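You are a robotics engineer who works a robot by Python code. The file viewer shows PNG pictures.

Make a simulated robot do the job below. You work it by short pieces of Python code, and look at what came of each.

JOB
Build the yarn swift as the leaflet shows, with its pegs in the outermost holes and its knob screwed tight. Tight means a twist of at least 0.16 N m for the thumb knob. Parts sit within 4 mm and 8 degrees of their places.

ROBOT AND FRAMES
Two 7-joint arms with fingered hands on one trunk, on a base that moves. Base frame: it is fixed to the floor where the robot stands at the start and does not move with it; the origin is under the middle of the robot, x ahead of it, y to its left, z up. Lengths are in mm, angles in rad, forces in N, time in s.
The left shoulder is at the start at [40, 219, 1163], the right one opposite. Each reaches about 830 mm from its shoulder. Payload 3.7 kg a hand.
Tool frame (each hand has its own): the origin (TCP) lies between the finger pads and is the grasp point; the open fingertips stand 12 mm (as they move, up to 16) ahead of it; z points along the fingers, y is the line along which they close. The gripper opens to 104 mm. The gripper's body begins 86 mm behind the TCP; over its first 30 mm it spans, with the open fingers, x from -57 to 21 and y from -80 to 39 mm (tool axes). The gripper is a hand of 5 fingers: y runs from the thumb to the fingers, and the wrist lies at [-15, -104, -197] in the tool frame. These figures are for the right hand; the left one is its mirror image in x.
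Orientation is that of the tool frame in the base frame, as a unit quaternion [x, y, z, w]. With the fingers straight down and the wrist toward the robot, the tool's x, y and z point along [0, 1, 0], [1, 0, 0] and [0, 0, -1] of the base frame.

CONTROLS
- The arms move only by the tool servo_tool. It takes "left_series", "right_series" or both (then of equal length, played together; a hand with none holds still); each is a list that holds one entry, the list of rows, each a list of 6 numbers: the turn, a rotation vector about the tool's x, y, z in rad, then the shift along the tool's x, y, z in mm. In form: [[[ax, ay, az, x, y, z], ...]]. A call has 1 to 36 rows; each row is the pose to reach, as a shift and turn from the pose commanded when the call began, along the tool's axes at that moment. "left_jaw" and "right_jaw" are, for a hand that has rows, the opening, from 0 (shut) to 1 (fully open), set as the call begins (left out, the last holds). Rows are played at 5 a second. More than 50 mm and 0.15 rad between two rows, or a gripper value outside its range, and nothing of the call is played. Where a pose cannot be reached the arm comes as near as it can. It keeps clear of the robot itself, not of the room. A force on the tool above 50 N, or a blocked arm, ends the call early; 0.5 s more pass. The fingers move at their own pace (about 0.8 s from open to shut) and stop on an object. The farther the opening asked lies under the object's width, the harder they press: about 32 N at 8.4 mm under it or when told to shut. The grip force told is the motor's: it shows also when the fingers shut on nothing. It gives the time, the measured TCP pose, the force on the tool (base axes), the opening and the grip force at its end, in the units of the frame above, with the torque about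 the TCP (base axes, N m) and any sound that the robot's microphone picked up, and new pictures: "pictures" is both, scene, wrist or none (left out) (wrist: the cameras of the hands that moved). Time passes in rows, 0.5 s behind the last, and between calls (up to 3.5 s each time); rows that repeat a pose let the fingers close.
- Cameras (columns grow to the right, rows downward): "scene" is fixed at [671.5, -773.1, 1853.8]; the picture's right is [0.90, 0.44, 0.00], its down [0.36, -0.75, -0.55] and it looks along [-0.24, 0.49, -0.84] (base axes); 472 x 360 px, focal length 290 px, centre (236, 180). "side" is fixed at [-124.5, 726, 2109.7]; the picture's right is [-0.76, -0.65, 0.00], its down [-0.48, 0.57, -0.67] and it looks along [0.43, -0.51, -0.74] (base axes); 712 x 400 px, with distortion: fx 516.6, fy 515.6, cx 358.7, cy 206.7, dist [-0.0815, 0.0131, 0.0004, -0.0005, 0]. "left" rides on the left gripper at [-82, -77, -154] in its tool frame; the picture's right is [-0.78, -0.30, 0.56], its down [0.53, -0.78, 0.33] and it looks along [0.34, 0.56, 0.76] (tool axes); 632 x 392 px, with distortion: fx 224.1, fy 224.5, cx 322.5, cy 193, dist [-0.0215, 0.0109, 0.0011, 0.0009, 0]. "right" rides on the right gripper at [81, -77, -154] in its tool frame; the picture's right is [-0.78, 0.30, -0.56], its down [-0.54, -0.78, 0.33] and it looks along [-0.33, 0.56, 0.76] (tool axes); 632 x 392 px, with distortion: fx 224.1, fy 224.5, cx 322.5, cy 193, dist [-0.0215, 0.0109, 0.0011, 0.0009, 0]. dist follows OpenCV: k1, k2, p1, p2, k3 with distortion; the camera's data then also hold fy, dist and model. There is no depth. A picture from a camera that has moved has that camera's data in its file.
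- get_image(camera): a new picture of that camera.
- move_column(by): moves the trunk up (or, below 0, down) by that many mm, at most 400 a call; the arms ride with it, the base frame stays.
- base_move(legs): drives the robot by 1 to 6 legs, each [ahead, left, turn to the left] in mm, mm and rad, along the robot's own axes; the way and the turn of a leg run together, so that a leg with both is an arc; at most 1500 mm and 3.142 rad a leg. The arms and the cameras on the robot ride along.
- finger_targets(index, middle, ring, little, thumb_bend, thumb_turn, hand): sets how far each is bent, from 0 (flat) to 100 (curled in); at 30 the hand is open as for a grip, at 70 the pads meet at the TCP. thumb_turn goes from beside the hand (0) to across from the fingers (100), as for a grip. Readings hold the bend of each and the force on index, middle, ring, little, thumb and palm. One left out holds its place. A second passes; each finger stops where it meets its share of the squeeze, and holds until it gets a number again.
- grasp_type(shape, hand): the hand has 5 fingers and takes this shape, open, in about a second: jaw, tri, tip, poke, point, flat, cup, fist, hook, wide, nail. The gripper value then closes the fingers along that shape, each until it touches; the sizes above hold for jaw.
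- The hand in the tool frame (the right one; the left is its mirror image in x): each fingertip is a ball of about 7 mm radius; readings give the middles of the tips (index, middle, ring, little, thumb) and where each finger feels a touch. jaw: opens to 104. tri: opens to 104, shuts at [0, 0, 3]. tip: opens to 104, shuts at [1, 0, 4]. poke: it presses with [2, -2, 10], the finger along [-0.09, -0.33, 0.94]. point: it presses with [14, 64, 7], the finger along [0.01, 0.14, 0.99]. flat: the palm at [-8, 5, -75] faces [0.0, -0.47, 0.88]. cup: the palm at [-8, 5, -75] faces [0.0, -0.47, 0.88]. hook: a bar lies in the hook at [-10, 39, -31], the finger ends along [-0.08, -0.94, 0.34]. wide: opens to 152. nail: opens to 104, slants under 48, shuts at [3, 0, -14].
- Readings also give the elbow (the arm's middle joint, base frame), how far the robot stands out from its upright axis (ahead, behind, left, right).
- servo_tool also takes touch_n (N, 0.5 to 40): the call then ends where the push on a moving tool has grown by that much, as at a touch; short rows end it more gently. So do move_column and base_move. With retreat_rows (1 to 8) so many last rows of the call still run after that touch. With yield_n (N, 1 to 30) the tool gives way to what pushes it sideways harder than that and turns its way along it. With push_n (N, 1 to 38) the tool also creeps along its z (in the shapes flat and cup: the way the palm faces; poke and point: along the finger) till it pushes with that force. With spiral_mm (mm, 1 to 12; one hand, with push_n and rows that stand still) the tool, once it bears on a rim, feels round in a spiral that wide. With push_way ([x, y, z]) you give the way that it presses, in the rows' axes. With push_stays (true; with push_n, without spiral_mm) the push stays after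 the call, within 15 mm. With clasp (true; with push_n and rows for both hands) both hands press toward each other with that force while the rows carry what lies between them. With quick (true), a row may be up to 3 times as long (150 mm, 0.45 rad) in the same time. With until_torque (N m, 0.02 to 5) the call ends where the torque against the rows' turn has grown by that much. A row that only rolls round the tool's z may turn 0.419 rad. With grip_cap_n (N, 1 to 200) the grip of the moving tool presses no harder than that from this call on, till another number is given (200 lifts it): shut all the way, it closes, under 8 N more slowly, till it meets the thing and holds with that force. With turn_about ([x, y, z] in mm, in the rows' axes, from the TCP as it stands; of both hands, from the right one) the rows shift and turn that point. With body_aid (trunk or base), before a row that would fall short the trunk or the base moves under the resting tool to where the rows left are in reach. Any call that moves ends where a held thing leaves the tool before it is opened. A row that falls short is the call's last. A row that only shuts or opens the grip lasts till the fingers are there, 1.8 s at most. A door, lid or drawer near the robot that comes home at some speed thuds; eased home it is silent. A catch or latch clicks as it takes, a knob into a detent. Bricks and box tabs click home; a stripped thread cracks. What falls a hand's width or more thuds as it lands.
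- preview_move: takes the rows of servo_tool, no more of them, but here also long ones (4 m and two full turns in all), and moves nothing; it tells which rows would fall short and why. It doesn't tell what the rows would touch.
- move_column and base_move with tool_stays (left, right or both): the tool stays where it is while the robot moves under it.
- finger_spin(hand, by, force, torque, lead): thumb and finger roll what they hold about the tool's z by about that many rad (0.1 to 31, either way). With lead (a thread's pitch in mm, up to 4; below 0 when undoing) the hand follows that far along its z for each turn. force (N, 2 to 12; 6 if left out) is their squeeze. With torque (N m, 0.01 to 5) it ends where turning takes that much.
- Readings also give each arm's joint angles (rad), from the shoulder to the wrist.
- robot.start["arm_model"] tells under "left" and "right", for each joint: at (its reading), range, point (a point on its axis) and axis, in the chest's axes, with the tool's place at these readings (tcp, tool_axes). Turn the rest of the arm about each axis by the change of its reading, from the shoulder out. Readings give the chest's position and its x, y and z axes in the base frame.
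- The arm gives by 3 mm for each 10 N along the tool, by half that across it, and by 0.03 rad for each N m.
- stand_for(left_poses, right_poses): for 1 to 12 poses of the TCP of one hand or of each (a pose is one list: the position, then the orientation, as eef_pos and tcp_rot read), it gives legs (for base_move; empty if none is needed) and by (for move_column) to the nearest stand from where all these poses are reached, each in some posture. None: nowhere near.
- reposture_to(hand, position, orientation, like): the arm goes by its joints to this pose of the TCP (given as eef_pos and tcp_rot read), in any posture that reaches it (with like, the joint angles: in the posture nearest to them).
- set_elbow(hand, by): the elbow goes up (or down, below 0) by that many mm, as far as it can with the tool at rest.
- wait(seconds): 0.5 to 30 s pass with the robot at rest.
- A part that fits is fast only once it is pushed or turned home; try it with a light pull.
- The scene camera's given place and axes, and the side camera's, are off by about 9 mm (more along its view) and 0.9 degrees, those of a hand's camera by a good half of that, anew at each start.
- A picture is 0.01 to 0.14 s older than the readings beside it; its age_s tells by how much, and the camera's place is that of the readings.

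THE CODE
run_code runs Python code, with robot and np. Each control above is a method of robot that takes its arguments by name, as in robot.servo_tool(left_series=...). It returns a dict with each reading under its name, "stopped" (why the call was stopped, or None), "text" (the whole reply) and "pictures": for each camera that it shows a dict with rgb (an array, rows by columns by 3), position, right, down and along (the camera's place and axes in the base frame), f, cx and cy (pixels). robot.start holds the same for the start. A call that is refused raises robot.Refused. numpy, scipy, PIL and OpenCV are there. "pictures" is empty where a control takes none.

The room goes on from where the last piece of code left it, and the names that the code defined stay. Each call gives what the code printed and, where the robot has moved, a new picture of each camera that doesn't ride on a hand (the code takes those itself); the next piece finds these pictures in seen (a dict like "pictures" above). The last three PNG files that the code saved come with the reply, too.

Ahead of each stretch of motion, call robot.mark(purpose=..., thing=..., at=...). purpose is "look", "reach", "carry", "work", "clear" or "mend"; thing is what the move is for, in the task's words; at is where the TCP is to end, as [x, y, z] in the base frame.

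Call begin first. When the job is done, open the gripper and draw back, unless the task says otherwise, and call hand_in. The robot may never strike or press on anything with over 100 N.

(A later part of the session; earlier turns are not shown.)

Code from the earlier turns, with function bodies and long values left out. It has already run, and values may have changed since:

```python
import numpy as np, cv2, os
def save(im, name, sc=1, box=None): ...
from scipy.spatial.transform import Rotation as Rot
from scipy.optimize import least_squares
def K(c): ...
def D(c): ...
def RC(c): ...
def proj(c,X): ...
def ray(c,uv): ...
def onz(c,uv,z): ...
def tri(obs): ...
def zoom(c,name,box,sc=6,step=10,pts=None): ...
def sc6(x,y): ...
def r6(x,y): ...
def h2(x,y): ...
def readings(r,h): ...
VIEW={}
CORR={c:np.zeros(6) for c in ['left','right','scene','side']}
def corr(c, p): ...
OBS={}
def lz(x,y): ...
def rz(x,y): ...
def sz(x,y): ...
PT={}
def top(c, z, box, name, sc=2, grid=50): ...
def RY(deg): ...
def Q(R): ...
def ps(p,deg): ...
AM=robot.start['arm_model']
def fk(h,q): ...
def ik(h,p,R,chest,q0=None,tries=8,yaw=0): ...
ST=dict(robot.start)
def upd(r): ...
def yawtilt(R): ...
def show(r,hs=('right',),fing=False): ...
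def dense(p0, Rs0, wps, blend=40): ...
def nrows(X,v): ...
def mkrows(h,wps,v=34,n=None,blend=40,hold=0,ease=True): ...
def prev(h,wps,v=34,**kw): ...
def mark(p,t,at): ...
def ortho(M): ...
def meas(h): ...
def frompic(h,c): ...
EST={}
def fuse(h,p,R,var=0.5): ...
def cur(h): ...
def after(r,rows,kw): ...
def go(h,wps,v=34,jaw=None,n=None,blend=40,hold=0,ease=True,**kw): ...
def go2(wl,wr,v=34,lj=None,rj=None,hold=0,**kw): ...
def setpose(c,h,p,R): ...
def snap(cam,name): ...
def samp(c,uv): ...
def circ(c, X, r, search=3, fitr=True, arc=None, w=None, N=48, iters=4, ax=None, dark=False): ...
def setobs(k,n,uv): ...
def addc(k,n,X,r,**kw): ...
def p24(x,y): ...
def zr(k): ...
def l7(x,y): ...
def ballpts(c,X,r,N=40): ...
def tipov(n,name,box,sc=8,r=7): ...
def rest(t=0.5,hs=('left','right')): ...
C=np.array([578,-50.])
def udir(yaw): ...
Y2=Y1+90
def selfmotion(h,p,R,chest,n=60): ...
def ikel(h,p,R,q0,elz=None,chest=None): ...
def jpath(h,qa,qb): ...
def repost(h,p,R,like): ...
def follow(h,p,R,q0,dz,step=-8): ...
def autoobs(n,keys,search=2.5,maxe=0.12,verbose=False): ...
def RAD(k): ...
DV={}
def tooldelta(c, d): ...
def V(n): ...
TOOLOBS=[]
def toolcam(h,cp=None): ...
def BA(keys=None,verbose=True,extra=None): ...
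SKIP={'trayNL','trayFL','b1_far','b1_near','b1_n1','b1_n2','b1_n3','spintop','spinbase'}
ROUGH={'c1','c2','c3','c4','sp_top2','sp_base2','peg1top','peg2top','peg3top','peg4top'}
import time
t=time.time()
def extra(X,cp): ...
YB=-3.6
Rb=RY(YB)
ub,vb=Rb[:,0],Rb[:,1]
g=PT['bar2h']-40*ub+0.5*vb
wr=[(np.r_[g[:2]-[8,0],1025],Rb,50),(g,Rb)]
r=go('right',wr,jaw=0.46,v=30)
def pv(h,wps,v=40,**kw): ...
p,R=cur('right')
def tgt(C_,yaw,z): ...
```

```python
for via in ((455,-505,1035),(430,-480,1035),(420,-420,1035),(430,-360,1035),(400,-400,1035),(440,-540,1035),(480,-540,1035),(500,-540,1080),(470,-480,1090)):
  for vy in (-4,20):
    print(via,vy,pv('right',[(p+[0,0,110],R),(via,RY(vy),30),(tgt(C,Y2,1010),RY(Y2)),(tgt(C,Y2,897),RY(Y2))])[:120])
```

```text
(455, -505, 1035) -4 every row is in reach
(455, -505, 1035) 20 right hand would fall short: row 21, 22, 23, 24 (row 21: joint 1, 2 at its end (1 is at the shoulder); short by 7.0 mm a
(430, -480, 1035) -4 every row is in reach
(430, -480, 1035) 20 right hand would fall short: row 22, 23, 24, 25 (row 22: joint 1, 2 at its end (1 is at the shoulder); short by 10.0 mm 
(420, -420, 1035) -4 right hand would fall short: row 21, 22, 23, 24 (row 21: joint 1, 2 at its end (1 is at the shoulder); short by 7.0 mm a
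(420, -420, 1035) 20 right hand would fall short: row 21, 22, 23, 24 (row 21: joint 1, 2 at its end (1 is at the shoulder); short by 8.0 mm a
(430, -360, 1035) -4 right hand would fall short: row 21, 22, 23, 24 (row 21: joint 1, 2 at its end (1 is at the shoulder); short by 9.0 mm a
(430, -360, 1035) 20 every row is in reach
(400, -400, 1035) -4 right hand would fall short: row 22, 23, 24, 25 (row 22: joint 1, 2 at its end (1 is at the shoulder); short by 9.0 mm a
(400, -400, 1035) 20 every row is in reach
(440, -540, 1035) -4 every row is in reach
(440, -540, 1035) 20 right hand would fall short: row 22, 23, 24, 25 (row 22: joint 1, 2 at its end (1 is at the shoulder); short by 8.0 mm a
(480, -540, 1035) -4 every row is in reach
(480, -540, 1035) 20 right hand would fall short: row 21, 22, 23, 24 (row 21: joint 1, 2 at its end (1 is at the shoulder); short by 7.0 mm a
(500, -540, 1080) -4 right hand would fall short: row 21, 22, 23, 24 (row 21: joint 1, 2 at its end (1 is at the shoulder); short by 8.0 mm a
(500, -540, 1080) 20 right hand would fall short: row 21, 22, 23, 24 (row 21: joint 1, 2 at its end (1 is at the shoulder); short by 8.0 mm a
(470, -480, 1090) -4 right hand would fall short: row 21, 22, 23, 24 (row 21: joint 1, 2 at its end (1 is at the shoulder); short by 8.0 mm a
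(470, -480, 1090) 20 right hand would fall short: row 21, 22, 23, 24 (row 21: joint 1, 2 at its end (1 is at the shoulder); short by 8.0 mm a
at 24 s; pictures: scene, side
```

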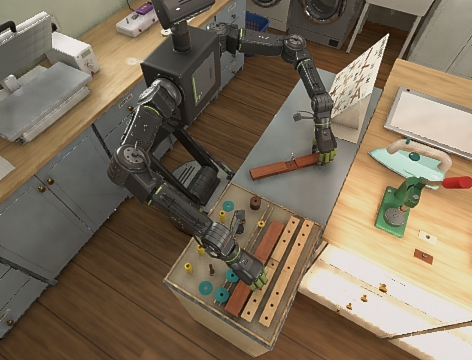

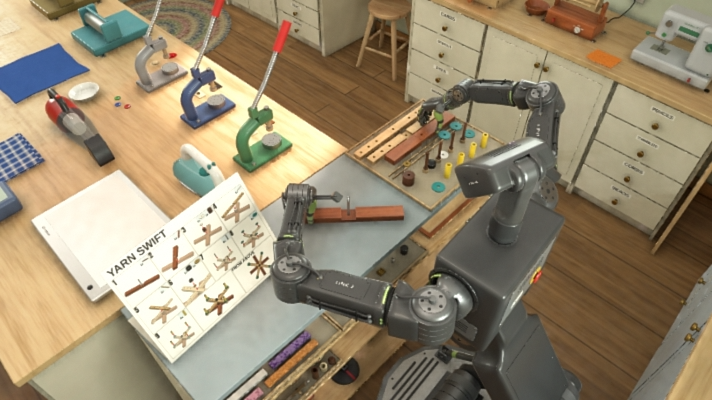

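```python
def ikm(h,p,R,chest,yaw,q0):
    Rc=Rot.from_euler('z',yaw).as_matrix(); pp=Rc.T@(np.array(p)-chest); RR=Rc.T@R
    lo,hi=np.array(AM[h]['range']).T; home=np.array(AM[h]['at'])
    def f(q):
        a,b,_=fk(h,q); mar=np.minimum(q-lo,hi-q)
        return np.r_[(a-pp),200*Rot.from_matrix(b.T@RR).as_rotvec(),2*np.maximum(0.35-mar,0),0.1*(q-home)]
    s=least_squares(f,np.clip(q0,lo+1e-3,hi-1e-3),bounds=(lo,hi),max_nfev=40)
    return s.x,np.linalg.norm(s.fun[:6]),np.min(np.minimum(s.x-lo,hi-s.x))
RP=[((712,-490,903),-3),((603,-78,897),41),((613,-52,945),86),((578,-50,990),20),((748,-61,1040),30),((408,-39,1040),40),((589,120,1040),60),((567,-220,1040),20),((426,-600,940),0),((432,-332,895),0),((520,-286,915),0),((556,-623,903),0)]
qs=np.array(ST['right_joint angles']); ql=np.array(ST['left_joint angles'])
for dy,hd,dz in ((60,15,0),(0,22,0),(30,20,-50),(60,15,-60),(0,26,0),(0,22,-60)):
    ch=np.array([72,-3+dy,1162+dz]); out=[]
    for p_,y_ in RP:
        q,e,m=ikm('right',p_,RY(y_),ch,np.radians(hd),qs); out.append(f'{m:.2f}' if e<1 else f'X{e:.0f}')
    q,e,m=ikm('left',(665,26,897),RY(-48.7),ch,np.radians(hd),ql)
    print(dy,hd,dz,out,'left',round(e,1),round(m,2),round(q[3],2))
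c=V('scene0')
print(onz(c,(100,152),880),onz(c,(190,45),880),onz(c,(150,190),0),onz(c,(60,295),0))
```

```text
60 15 0 ['0.08', '0.28', '0.13', '0.35', '0.15', 'X26', '0.01', '0.43', '0.47', '0.15', '0.27', '0.76'] left 0.0 0.2 0.73
0 22 0 ['0.35', '0.31', '0.22', '0.30', '0.21', 'X31', '0.01', '0.28', '0.40', 'X5', '0.11', '0.43'] left 0.0 0.13 0.59
30 20 -50 ['0.35', '0.43', '0.31', '0.33', '0.23', 'X16', '0.06', '0.40', '0.35', '0.03', '0.15', '0.62'] left 0.0 0.14 0.66
60 15 -60 ['0.32', '0.39', '0.24', '0.38', '0.15', 'X5', '0.02', '0.50', '0.36', '0.12', '0.25', '0.72'] left 0.0 0.22 0.78
0 26 0 ['0.65', '0.37', '0.32', '0.25', '0.32', 'X40', '0.10', '0.25', '0.36', 'X5', '0.08', '0.46'] left 3.9 0.0 0.44
0 22 -60 ['0.66', '0.43', '0.33', '0.34', '0.22', 'X10', '0.02', '0.36', '0.33', 'X12', '0.09', '0.52'] left 0.0 0.15 0.64
[-177.22 -336.38  880.  ] [-234.87  501.51  880.  ] [-375.46  -56.51    0.  ] [-431.9  -907.59    0.  ]
at 24 s; pictures: none, as the robot has not moved
```

```python
p,R=cur('right')
r=go('right',[(p-[0,0,13],R)],n=12,ease=False,touch_n=2); show(r,fing=True)
snap('right','right7'); tipov('right7','r.png',(210,150,400,330),7)
```

```text
dev right [2.07 1.59 3.01] [ 0.03 -0.09  0.03]
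t 26.8 stopped stopped in row 12 (right hand): the force on the tool changed by as much as was asked; the commanded pose now lies on the row's line, as far along as the tool got
right [ 614.89 -528.01  915.39] ypr [-3.41 -0.14  0.16] F [0.4, -0.4, 0.6] M [0.0, 0.01, 0.02] w 46.4 grip 0.1 elb [240.2, -500.8, 1233.9] q [-0.97, 2.023, 0.456, 1.299, 2.012, -0.475, -0.012]
  tips [[6.4, 31.6, 3.9], [-10.7, 30.9, 4.1], [-27.1, 32.4, 0.3], [-42.8, 32.6, -11.8], [-0.1, -32.1, 3.0]] ff [0.4, 0.4, 0.0, 0.0, 0.1, 0.0] bend [52.0, 52.0, 52.0, 52.0, 53.0, 100.0]
  >> left_touch [[-6.8, 20.9, 4.0], [10.1, 20.7, 3.1], [26.8, 20.9, -0.4], None, [-1.2, -21.1, 2.7]]
  >> right_touch [[8.6, 30.9, 9.2], [-11.6, 34.1, 10.6], None, None, None]
  >> right joints allow a turn about the tool's z of [0.0, -0.524]
  >> stopped in row 12 (right hand) the force on the tool changed by as much as was asked; the commanded pose now lies on the row's line, as far along as the tool got
 picdev right [-0.35  0.43 -0.49]
at 27 s; pictures: scene, side, r.png
```

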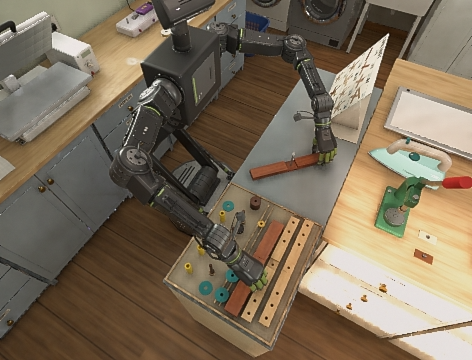

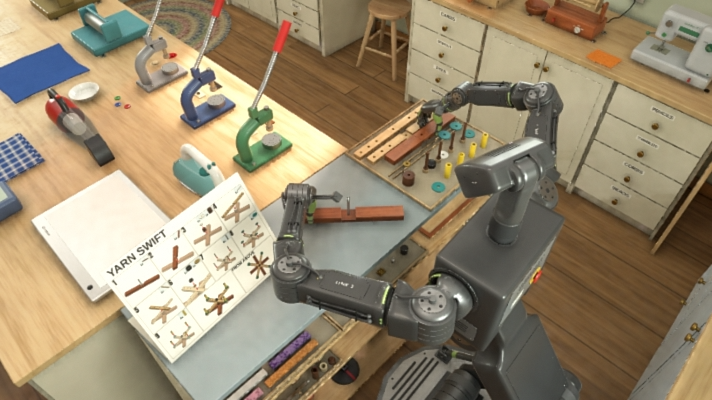

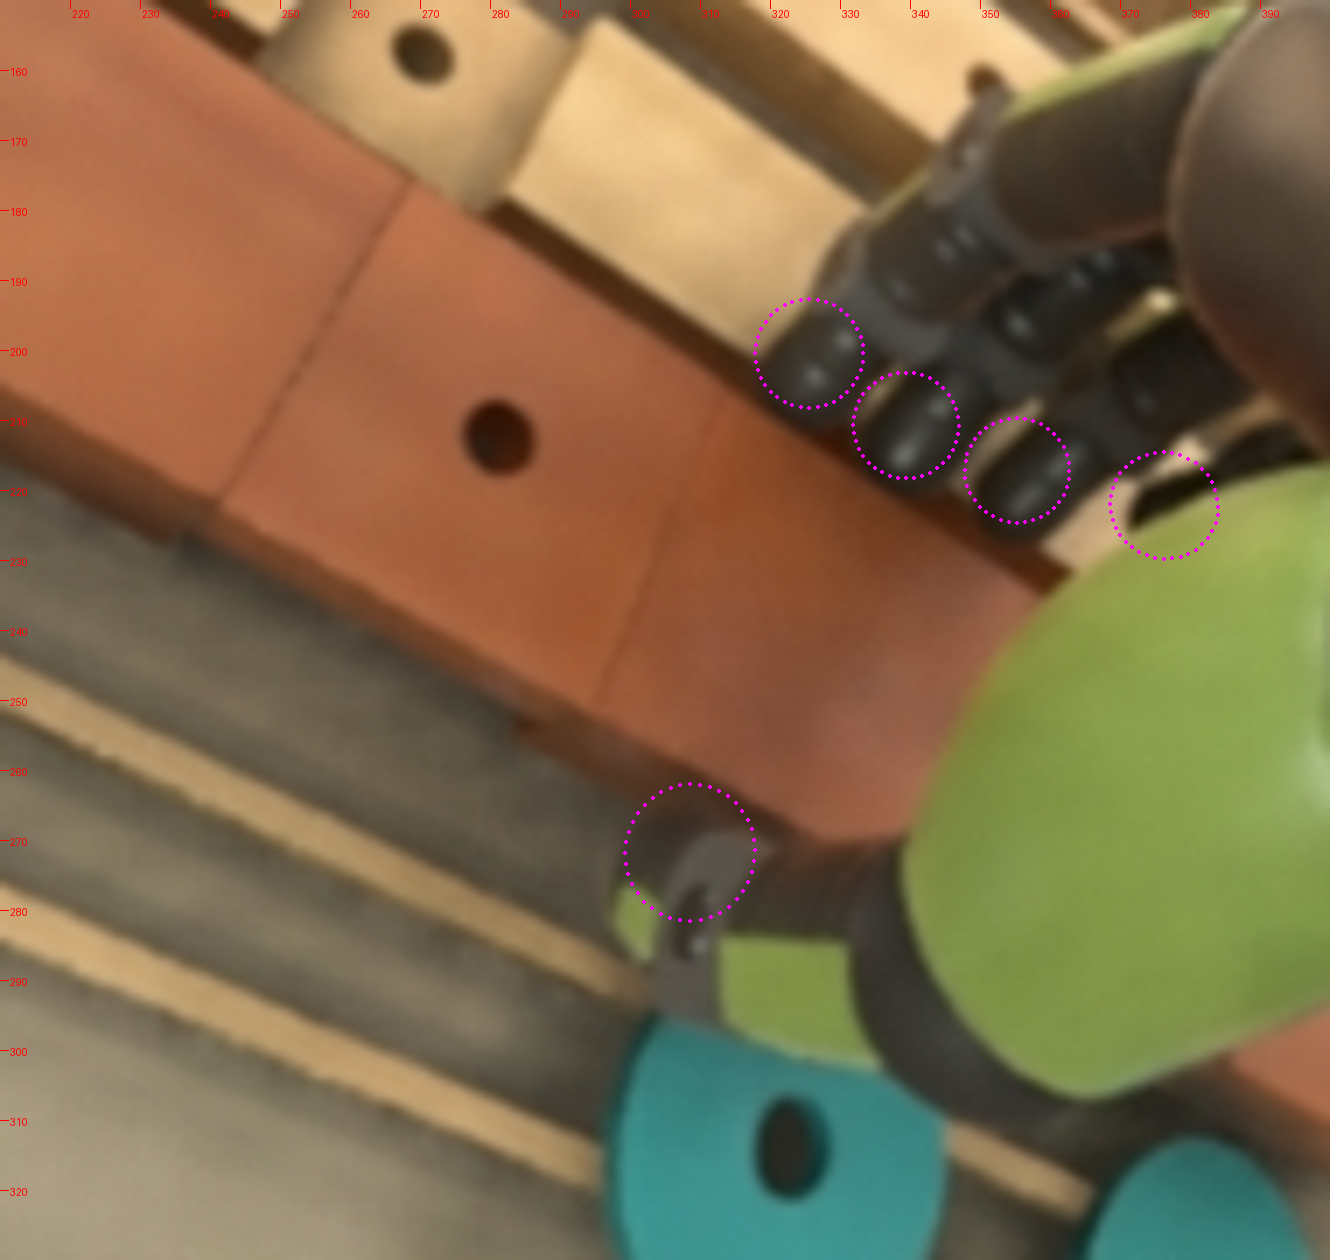

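```python
def after(r,rows,kw):
    for h in rows:
        p0,Ra=cur(h); row=np.array(rows[h][-1]); e=EST[h]
        p,R=meas(h)
        pe=p0+Ra@row[3:]; Re=Ra@Rot.from_rotvec(row[:3]).as_matrix()
        d=np.linalg.norm(row[3:])
        if r['stopped'] and 'row' in r['stopped']:
            pts=np.vstack([p0]+[p0+Ra@np.array(x[3:]) for x in rows[h]]); rv=np.vstack([np.zeros(3)]+[x[:3] for x in rows[h]])
            tt=np.linspace(0,len(pts)-1,40*len(pts)); PP=np.array([np.interp(tt,np.arange(len(pts)),pts[:,j]) for j in range(3)]).T
            RV=np.array([np.interp(tt,np.arange(len(pts)),rv[:,j]) for j in range(3)]).T
            rm=Rot.from_matrix(Ra.T@R).as_rotvec()
            i=np.argmin(np.linalg.norm(PP-p,axis=1)**2+(300*np.linalg.norm(RV-rm,axis=1))**2); pe=PP[i]; Re=Ra@Rot.from_rotvec(RV[i]).as_matrix(); e['v']+=0.15
        e['p']=pe; e['R']=Re
        e['v']+=0.01+min(d/200,1)**2*0.4; e['vr']+=0.03+min(d/200,1)*1
        dev=p-e['p']; dr=Rot.from_matrix(R@e['R'].T).as_rotvec()
        print(' dev',h,dev,np.degrees(dr))
        if 'push_n' in kw or 'yield_n' in kw or np.linalg.norm(dev)>4:
            e['v']=100; e['vr']+=3
        if np.linalg.norm(dr)>0.012: e['vr']=100
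        fuse(h,p,R)
    return r
def show(r,hs=('right',),fing=False):
    print('t',r.get('clock'),'stopped',r.get('stopped'))
    for h in hs:
        p,R=cur(h)
        print(h,p,'ypr',yawtilt(R),'F',ST[h+'_contact_force'],'M',ST[h+'_moment'],'w',ST[h+'_width'],'grip',ST[h+'_finger_force'],'elb',ST[h+'_elbow'],'q',ST[h+'_joint angles'])
        if fing: print('  tips',ST[h+'_fingertips'],'ff',ST[h+'_finger forces'],'touch',r.get(h+'_touch'))
    known=set(robot.start.keys())
    for k in r:
        if k not in known and not k.endswith('_touch') and not k.startswith('stopped') and not any(k.startswith(h) for h in('left','right') if h not in hs): print('  >>',k,r[k])
    for l in r['text'].split('\n'):
        if l.split(':')[0] not in r and not l.startswith('at '): print('  >',l)
def locate(n,keys,setest=True,sp=1.0,search=3):
    autoobs(n,keys,search=search)
    ob=[(PT[k],uv) for k in keys if k in OBS for m,uv in OBS[k] if m==n]
    cam,c=VIEW[n]; X=np.array([o[0] for o in ob]); U=np.array([o[1] for o in ob])
    f=lambda d:np.r_[d/([.0015]*3+[sp]*3),((proj(corr(tooldelta(c,d),CORR[cam]),X)-U)/0.25).ravel()]
    s=least_squares(f,np.zeros(6),x_scale=[.001]*3+[1]*3,loss='soft_l1',f_scale=2); DV[n]=s.x
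    print('locate',n,len(ob),s.x[3:],np.degrees(s.x[:3]),'rms',np.sqrt(np.mean(s.fun[6:]**2)*.0625).round(2))
    if setest:
        p,R=V(n)['tcp']; EST[cam].update(p=p,R=R,v=0.08,vr=0.3)
ks=['bar2h','armAh','armBh','armA1','armA2','armA3','armB1','armB2','armB3','brass','white','disc3']
locate('right6',ks,False); locate('right7',ks)
p,R=cur('right'); print(p,yawtilt(R))
for k in('bar2h','armA4','armAh','disc3','disc4'): print(k,R.T@(PT[k]-p))
```

```text
right6 disc3 [-0.18 -0.44] 22.04 0.15 False
locate right6 8 [0.06 0.59 0.3 ] [0.02 0.   0.06] rms 0.05
right7 disc3 [0.06 0.09] 22.19 0.12 False
locate right7 7 [ 0.19 -0.6  -0.54] [-0.    0.05  0.01] rms 0.17
[ 614.91 -528.39  914.6 ] [-3.35 -0.05  0.13]
bar2h [38.93 -1.81  2.43]
armA4 [-23.62  44.69   8.34]
armAh [66.37 44.83 16.77]
disc3 [-29.79 -53.13  13.62]
disc4 [-97.83 -53.    13.46]
at 27 s; pictures: none, as the robot has not moved
```

```python
def rel(h,*ds):
    p,R=cur(h); return [(p+R@np.array(d,float),R,1.5) for d in ds]
r=go('right',rel('right',(0,0,-1),(0,-3.5,-1)),n=2,ease=False)
r=go('right',rel('right',(0,-2.5,0.3),(0,-3.3,3),(0,-3.3,9)),n=7,ease=False,jaw=0.40,touch_n=4); show(r,fing=True)
snap('right','right8'); tipov('right8','r.png',(210,150,400,330),7)
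```

```text
dev right [-0.31 -0.21  0.01] [ 0.03 -0.11 -0.05]
 dev right [-1.13  0.93  3.72] [ 0.18 -0.25  0.04]
t 29.3 stopped stopped in row 3 (right hand): the force on the tool changed by as much as was asked; the commanded pose now lies on the row's line, as far along as the tool got
right [ 609.47 -527.83  916.58] ypr [-3.35 -0.14  0.19] F [0.5, 0.4, 5.9] M [0.01, -0.02, 0.01] w 36.4 grip 5.2 elb [234.6, -504.3, 1233.9] q [-0.93, 2.004, 0.433, 1.328, 1.984, -0.478, 0.007]
  tips [[6.0, 24.2, 3.2], [-11.2, 26.5, 3.1], [-27.0, 25.1, -0.5], [-43.0, 25.3, -12.3], [0.4, -19.9, 1.6]] ff [1.2, 0.6, 0.0, 0.0, 3.8, 0.0] touch [[5.9, 22.8, 9.0], [-10.7, 24.2, 9.0], None, None, [0.1, -20.2, 9.0]]
  >> right joints allow a turn about the tool's z of [0.0, -0.524]
 picdev right [-0.31 -0.55  0.53]
at 29 s; pictures: scene, side, r.png
```

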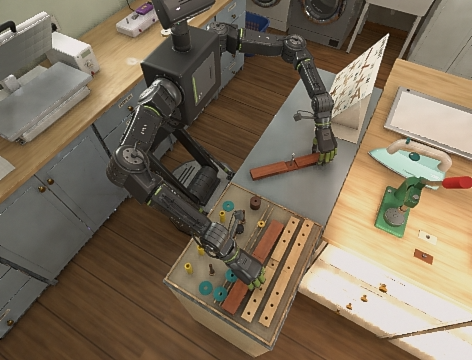

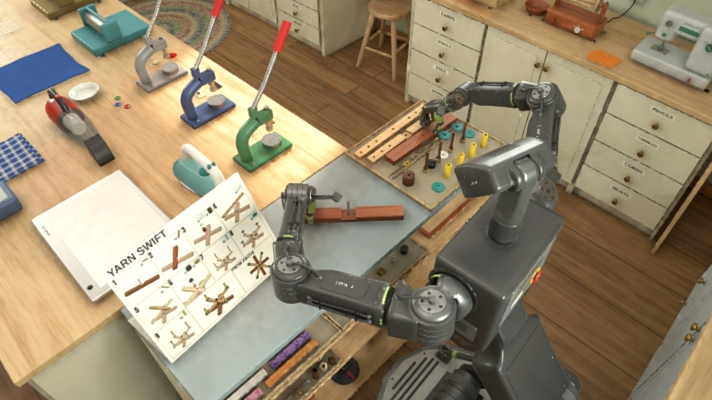

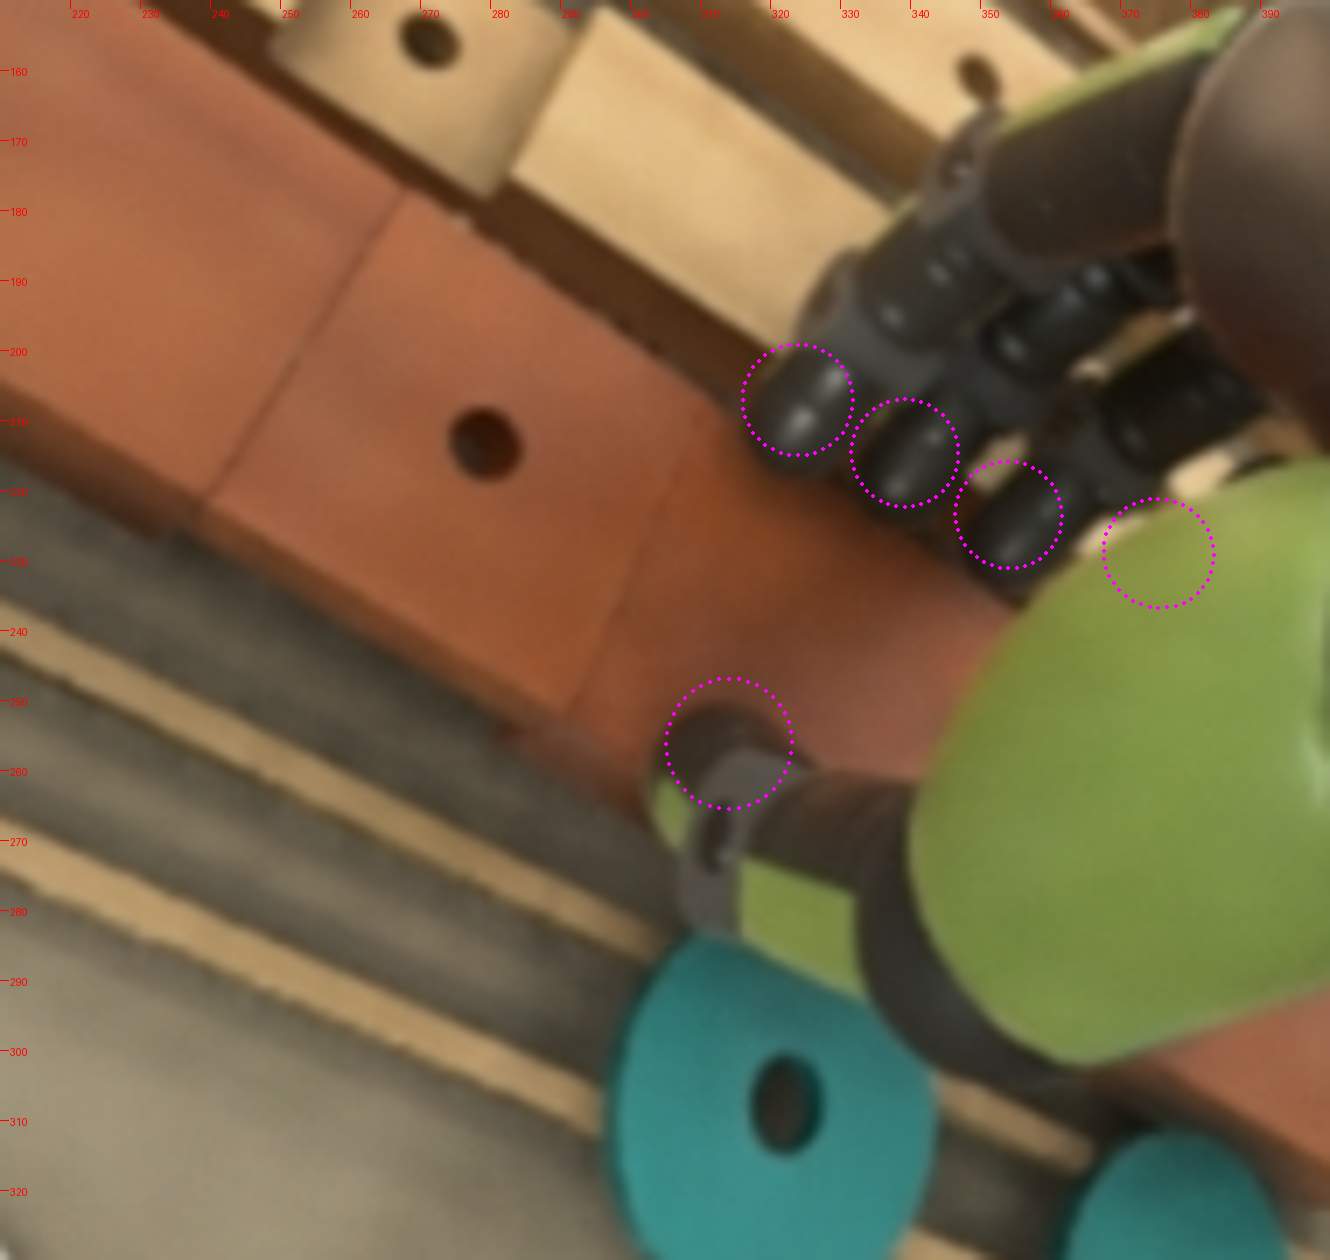

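```python
print(meas('right')[0], frompic('right',{'position':VIEW['right8'][1]['raw'][0],'right':VIEW['right8'][1]['raw'][1][0],'down':VIEW['right8'][1]['raw'][1][1],'along':VIEW['right8'][1]['raw'][1][2]})[0])
ks=['armBh','armB1','armB2','armB3','brass','white']
locate('right8',ks,sp=3,search=4)
p,R=cur('right'); print(p,yawtilt(R)); c=V('right8')
for k in('bar2h','armAh','armA1','armA2','armA3','disc3'):
    X,rr,e=circ(c,onz(c,(279.3,213.3),PT[k][2]) if k=='bar2h' else PT[k],RAD(k)[0],search=4,dark=RAD(k)[1]); print(k,X-PT[k],rr,e,R.T@(X-p))
top(c,912.3,(560,700,-620,-300),'t2.png',4.5,grid=20);
```

```text
[ 608.7 -527.2  919.1] [ 609.16 -528.38  917.11]
locate right8 3 [-0.15  0.07  2.03] [ 0.   -0.01 -0.03] rms 0.03
[ 609.24 -527.89  918.74] [-3.39 -0.18  0.22]
bar2h [-5.43  0.65  0.  ] 4.223063898800373 0.04549628191185615 [39.07 -1.63  6.63]
armAh [ 0.37 -0.19  0.  ] 4.0831198653153065 0.0411815103294577 [66.02 50.8  21.14]
armA1 [ 0.19 -2.56  0.  ] 2.5818971670248394 0.2520312982375952 [233.62  50.61  13.54]
armA2 [-0.   -0.02  0.  ] 4.76005601910232 0.023857684042601253 [196.1   50.31  13.44]
armA3 [ 0.11 -0.08  0.  ] 4.742027275221213 0.04421635568422681 [156.06  50.4   13.24]
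disc3 [-0.87 -0.15  0.  ] 22.13650421142926 0.10543816789338602 [-30.23 -48.33  17.61]
at 29 s; pictures: t2.png
```

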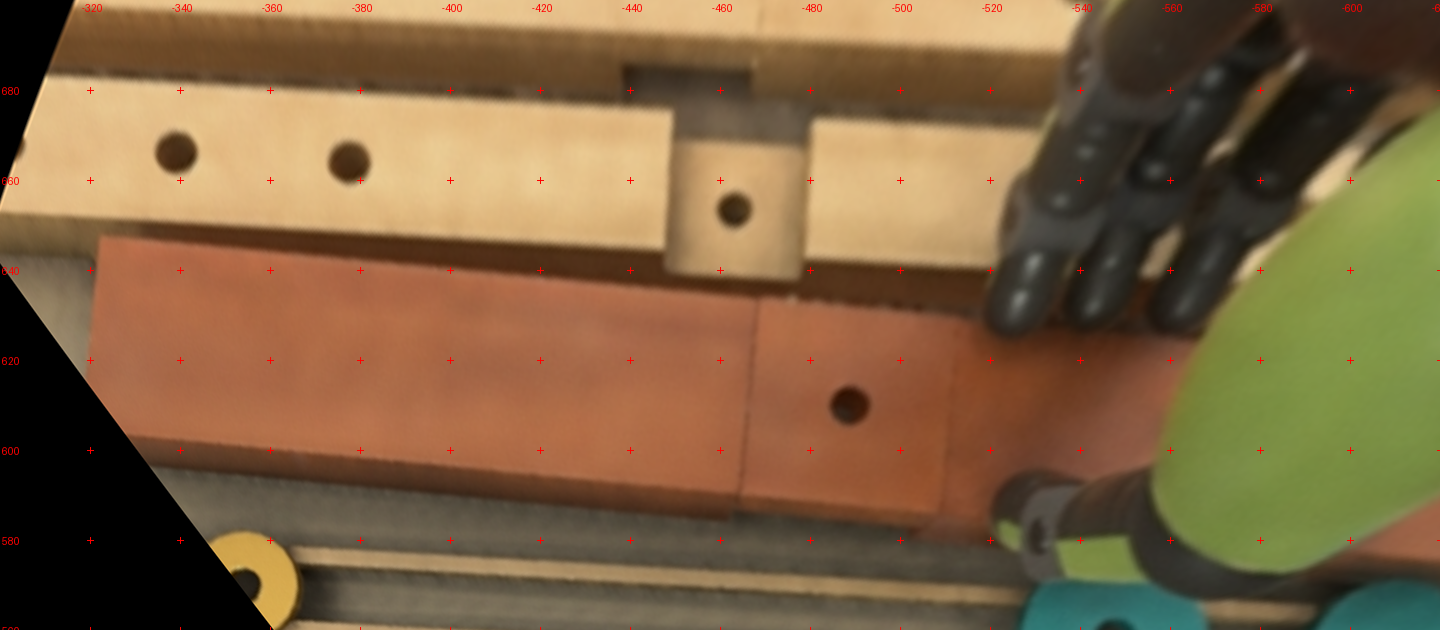

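```python
def z7(x,y): return (210+x/7,150+y/7)
t7=VIEW['right7'][1]['tips']; t2=VIEW['right2'][1]['tips']; tl=VIEW['left2'][1]['tips']
TOOLOBS[:]=[('right',t7[0],z7(803,378),.8),('right',t7[1],z7(900,448),.8),('right',t7[2],z7(1020,497),.8),
 ('right',t2[0],(280+323/7,165+256/7),.8),('right',t2[1],(280+424/7,165+322/7),.8),('right',t2[2],(280+538/7,165+368/7),.8),
 ('left',tl[0],(250+480/7,165+228/7),.8),('left',tl[1],(250+382/7,165+298/7),.8),('left',tl[2],(250+274/7,165+341/7),.8)]
def extra2(X,cp): return extra(X,cp)+[(X['armA4'][2]-904.3)/0.3]
BA(verbose=False,extra=extra2)
for h,Xt,uv,s in TOOLOBS: print(h,proj(toolcam(h),Xt)[0]-uv)
for k in PT:
    if k not in SKIP: print(k,PT[k],end=' | ')
p,R=V('right8')['tcp']; print(p,yawtilt(R)); EST['right'].update(p=p,R=R)
c=V('right8'); X,rr,e=circ(c,onz(c,(279.3,213.3),PT['bar2h'][2]),4.2,dark=True); print('bar2',X,R.T@(X-p),R.T@(PT['armA4']-p))
# left check: held bar edges in the tool frame
cl=V('left5'); pl_,Rl=cl['tcp']
for z in (900,902,904):
    A=[Rl.T@(onz(cl,p24(*q),z)-pl_) for q in [(972,359),(1058,466),(1109,260),(1229,359),(760,508),(826,609)]]; print(z,np.round(A,1).tolist())
```

```text
left [ 0.11  0.26 -0.45] [-2.72 -1.1   0.76]
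right [-0.2  -0.03 -0.08] [-0.8  -1.48  5.39]
scene [-0.52  0.32 -0.33] [ 2.24  4.91 -2.48]
side [ 0.  0. -0.] [-0.  0.  0.]
right [ 0.54 -0.53]
right [ 0.72 -0.16]
right [-0.32 -0.69]
right [0.83 0.08]
right [-0.38  0.31]
right [-1.2   0.52]
left [-1.08  0.51]
left [ 0.16 -0.35]
left [1.02 0.11]
spacer [ 524.36 -286.14  924.67] | disc1 [ 435.91 -332.42  891.32] | brass [ 576.05 -347.43  898.4 ] | bar2h [ 619.31 -489.68  910.26] | armAh [ 667.67 -465.01  896.12] | armBh [ 718.42 -454.19  904.32] | armA1 [ 677.42 -295.13  904.34] | armB1 [ 726.34 -284.21  904.34] | peg1top [ 511.54 -365.58  973.87] | sl1 [ 443.01 -391.79  943.52] | white [ 512.52 -471.52  891.26] | armA2 [ 675.09 -335.13  904.29] | armA3 [ 672.74 -375.11  904.34] | armA4 [ 662.17 -554.93  904.32] | armA5 [ 659.91 -594.91  904.34] | armB2 [ 724.46 -324.25  904.33] | armB3 [ 722.52 -364.27  904.35] | armB4 [ 714.1  -544.24  904.32] | disc3 [ 564.03 -555.35  899.03] | disc4 [ 560.18 -623.37  899.03] | sl2 [ 438.76 -461.69  943.76] | sl3 [ 434.69 -531.66  943.53] | disc2 [ 499.22 -627.62  892.2 ] | sl4 [ 425.72 -602.17  945.5 ] | armA6 [ 657.46 -634.89  904.33] | armB5 [ 712.23 -584.14  904.33] | armB6 [ 706.36 -624.11  904.46] | sp_top2 [540.14 -36.58 972.29] | c1 [565.48 -15.79 899.54] | c2 [520.76 -11.99 900.86] | c3 [560.96 -61.48 900.39] | c4 [516.85 -57.26 900.59] | sp_base2 [541.54 -36.95 890.08] | peg2top [ 507.87 -435.29  973.86] | peg3top [ 503.96 -504.77  973.85] | peg4top [ 500.25 -574.9   973.84] | [ 609.25 -527.9   918.27] [-3.39 -0.19  0.24]
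bar2 [ 613.89 -489.02  910.26] [39.05  2.31  8.18] [-23.92  54.37  14.04]
900 [[-91.0, 27.0, -2.3], [-92.4, -17.4, -2.4], [-137.1, 29.6, -2.3], [-138.3, -14.7, -2.4], [-2.8, 23.5, -2.3], [-13.5, -21.4, -2.3]]
902 [[-90.9, 25.6, -4.3], [-92.2, -18.1, -4.4], [-136.4, 28.3, -4.3], [-137.6, -15.5, -4.4], [-3.9, 22.2, -4.3], [-14.4, -22.1, -4.3]]
904 [[-90.7, 24.3, -6.3], [-92.1, -18.9, -6.4], [-135.6, 26.9, -6.3], [-136.8, -16.2, -6.4], [-4.9, 20.9, -6.3], [-15.3, -22.8, -6.3]]
at 29 s; pictures: none, as the robot has not moved
```

```python
mark('reach','second base bar',(607,-528,905))
EST['right']['p'][2]=916.3; EST['right']['v']=3
r=go('right',rel('right',(0,0,-4.5)),n=1,ease=False); show(r,fing=True)
r=go('right',rel('right',(0,-1.5,0)),n=2,ease=False,jaw=0.48); show(r,fing=True)
snap('right','right9'); locate('right9',['armBh','armB1','armB2','armB3','armA2','armA3','brass','white'],sp=2,search=4)
p,R=cur('right'); c=V('right9'); X,rr,e=circ(c,X,4.2,dark=True); print(p,'bar2',X,R.T@(X-p),R.T@(PT['armA4']-p))
tipov('right9','r.png',(210,150,400,330),7)
```

```text
dev right [-1.74 -0.48  0.4 ] [-0.07  0.04 -0.02]
t 30.4 stopped stopped in row 1 (right hand): the held thing left the tool; the commanded pose is now the measured one
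right [ 607.74 -528.33  921.15] ypr [-3.39 -0.18  0.22] F [0.2, 1.0, 0.7] M [-0.02, 0.02, 0.02] w 41.4 grip 0.0 elb [236.5, -506.7, 1231.7] q [-0.916, 2.002, 0.424, 1.335, 1.976, -0.485, 0.016]
  tips [[6.8, 27.6, 4.4], [-11.2, 28.2, 4.2], [-26.9, 28.3, -0.5], [-43.0, 30.1, -12.6], [0.0, -29.5, 2.7]] ff [0.0, 0.0, 0.1, 0.0, 0.0, 0.0] touch None
  >> right joints allow a turn about the tool's z of [0.0, -0.524]
 dev right [-0.34  1.05 -0.54] [-0.05  0.03 -0.01]
t 31.2 stopped None
right [ 606.08 -527.75  920.89] ypr [-3.39 -0.18  0.21] F [0.3, -0.1, -0.1] M [0.0, 0.02, 0.0] w 48.6 grip 0.0 elb [232.4, -503.2, 1235.3] q [-0.909, 1.998, 0.421, 1.34, 1.97, -0.485, 0.019]
  tips [[6.1, 32.0, 4.3], [-10.8, 31.7, 4.7], [-26.9, 31.0, 0.4], [-43.0, 34.4, -11.7], [-0.2, -33.6, 1.9]] ff [0.0, 0.0, 0.1, 0.0, 0.1, 0.1] touch None
  >> right joints allow a turn about the tool's z of [0.0, -0.524]
 picdev right [ 1.33  0.11 -0.64]
locate right9 5 [ 0.25 -0.44 -0.7 ] [-0.01  0.01  0.  ] rms 0.06
[ 606.76 -528.16  919.98] bar2 [ 613.73 -489.06  910.26] [39.41  4.62  9.87] [-23.5   56.86  15.72]
at 31 s; pictures: scene, side, r.png
```

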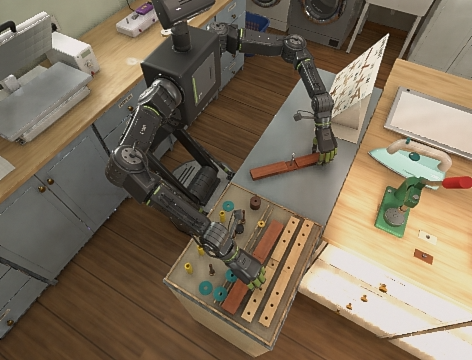

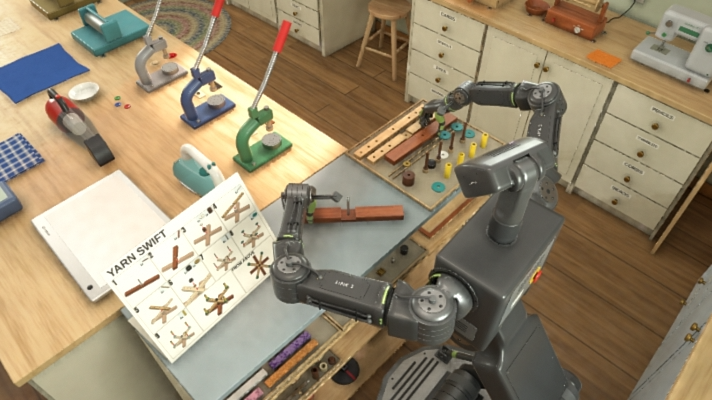

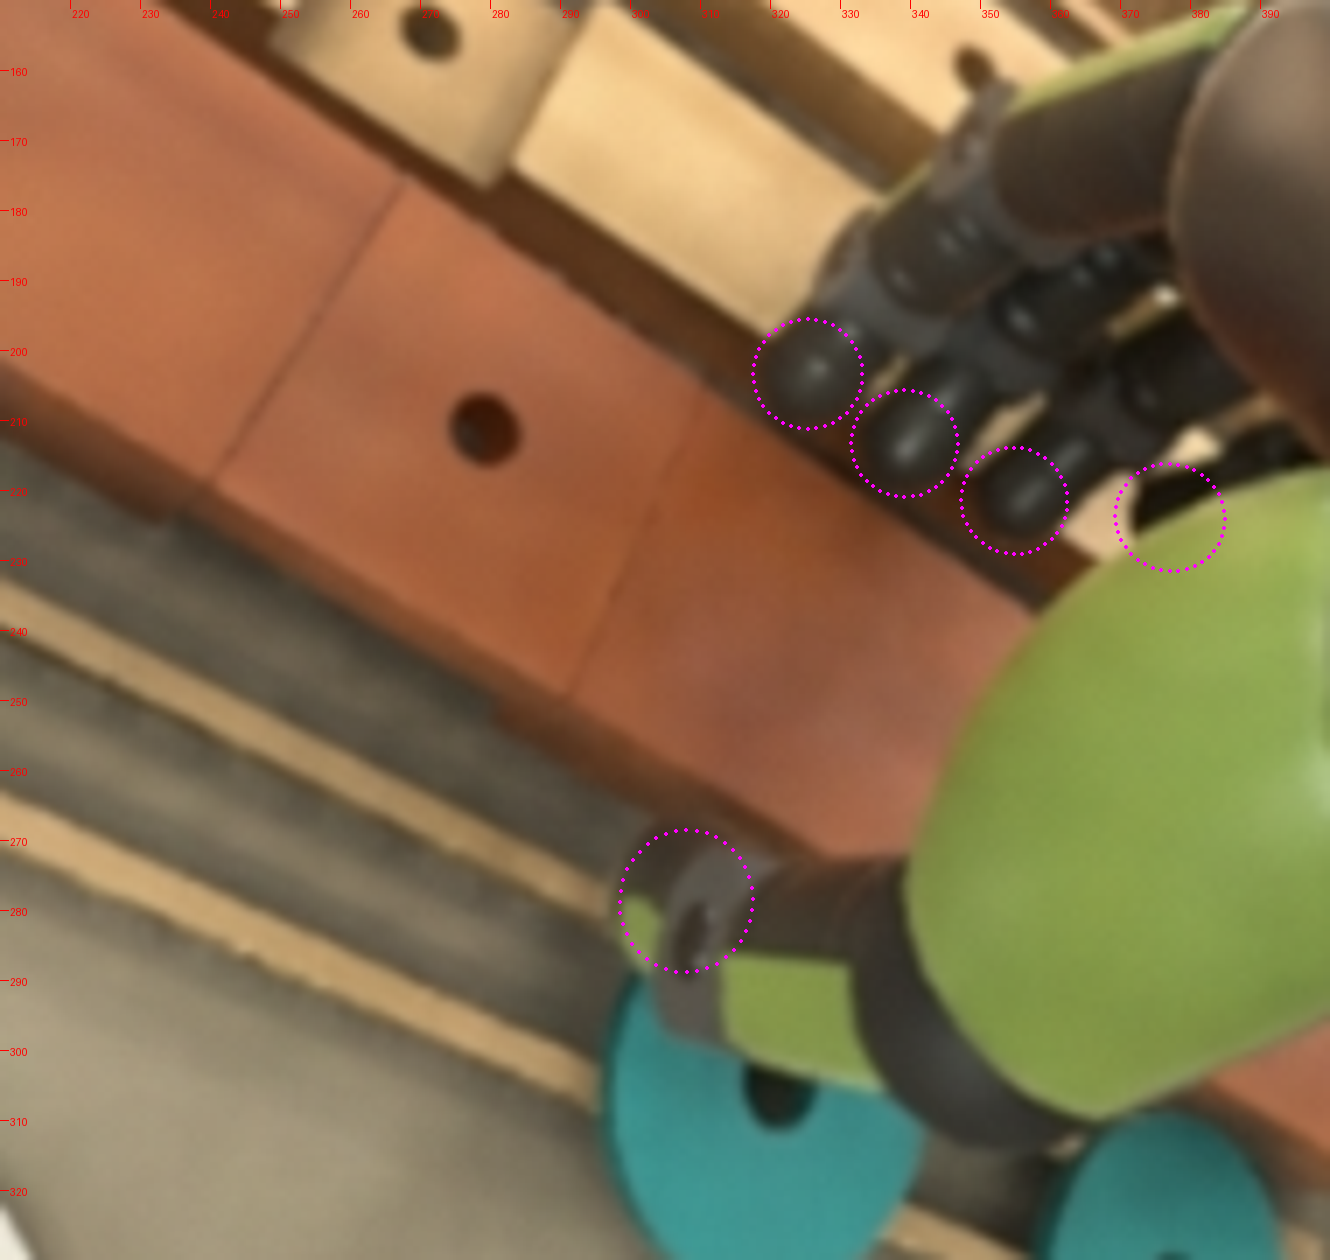

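```python
r=go('right',rel('right',(0,1.3,1),(0,1.5,12.5)),n=5,ease=False,touch_n=5); show(r,fing=True)
if not r['stopped']:
    r=go('right',rel('right',(0,1.0,0)),n=1,hold=5,ease=False,jaw=0); show(r,fing=True)
snap('right','right10'); save(V('right10'),'r.png',2.4)
```

```text
dev right [-1.29  1.31  1.42] [ 0.03 -0.1  -0.01]
t 32.7 stopped None
right [ 608.09 -528.01  907.7 ] ypr [-3.39 -0.17  0.22] F [-1.7, -0.7, 0.9] M [-0.02, -0.08, -0.02] w 48.6 grip 0.1 elb [233.0, -502.8, 1233.3] q [-0.955, 2.005, 0.431, 1.33, 1.979, -0.454, 0.014]
  tips [[6.1, 32.0, 4.3], [-10.7, 30.7, 4.2], [-26.9, 31.0, 0.4], [-43.0, 34.4, -11.7], [-0.2, -33.6, 1.9]] ff [0.0, 2.1, 0.0, 0.1, 0.0, 0.1] touch [None, [-11.1, 39.5, 5.1], None, None, None]
  >> right joints allow a turn about the tool's z of [0.0, -0.524]
 dev right [-0.39 -1.13  0.19] [ 0.11  0.01 -0.01]
t 34.3 stopped None
right [ 609.03 -528.23  907.73] ypr [-3.4  -0.16  0.25] F [-0.2, -0.2, -0.2] M [-0.02, -0.03, -0.05] w 34.2 grip 32.0 elb [236.1, -506.4, 1229.7] q [-0.962, 2.007, 0.436, 1.325, 1.986, -0.454, 0.007]
  tips [[5.4, 27.2, 3.6], [-11.6, 27.4, 4.2], [-26.7, 26.1, 0.2], [-41.6, 22.1, -12.3], [1.0, -26.2, 3.5]] ff [16.1, 8.5, 3.9, 0.1, 28.5, 0.0] touch [[6.5, 24.0, 4.1], [-11.0, 21.7, 4.1], [-26.9, 21.1, -0.2], None, [1.2, -21.2, 3.5]]
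  >> right_mean force [-0.25, -0.46, 0.24]
  >> right joints allow a turn about the tool's z of [0.0, -0.524]
 picdev right [ 0.09 -0.6   0.93]
at 34 s; pictures: scene, side, r.png
```

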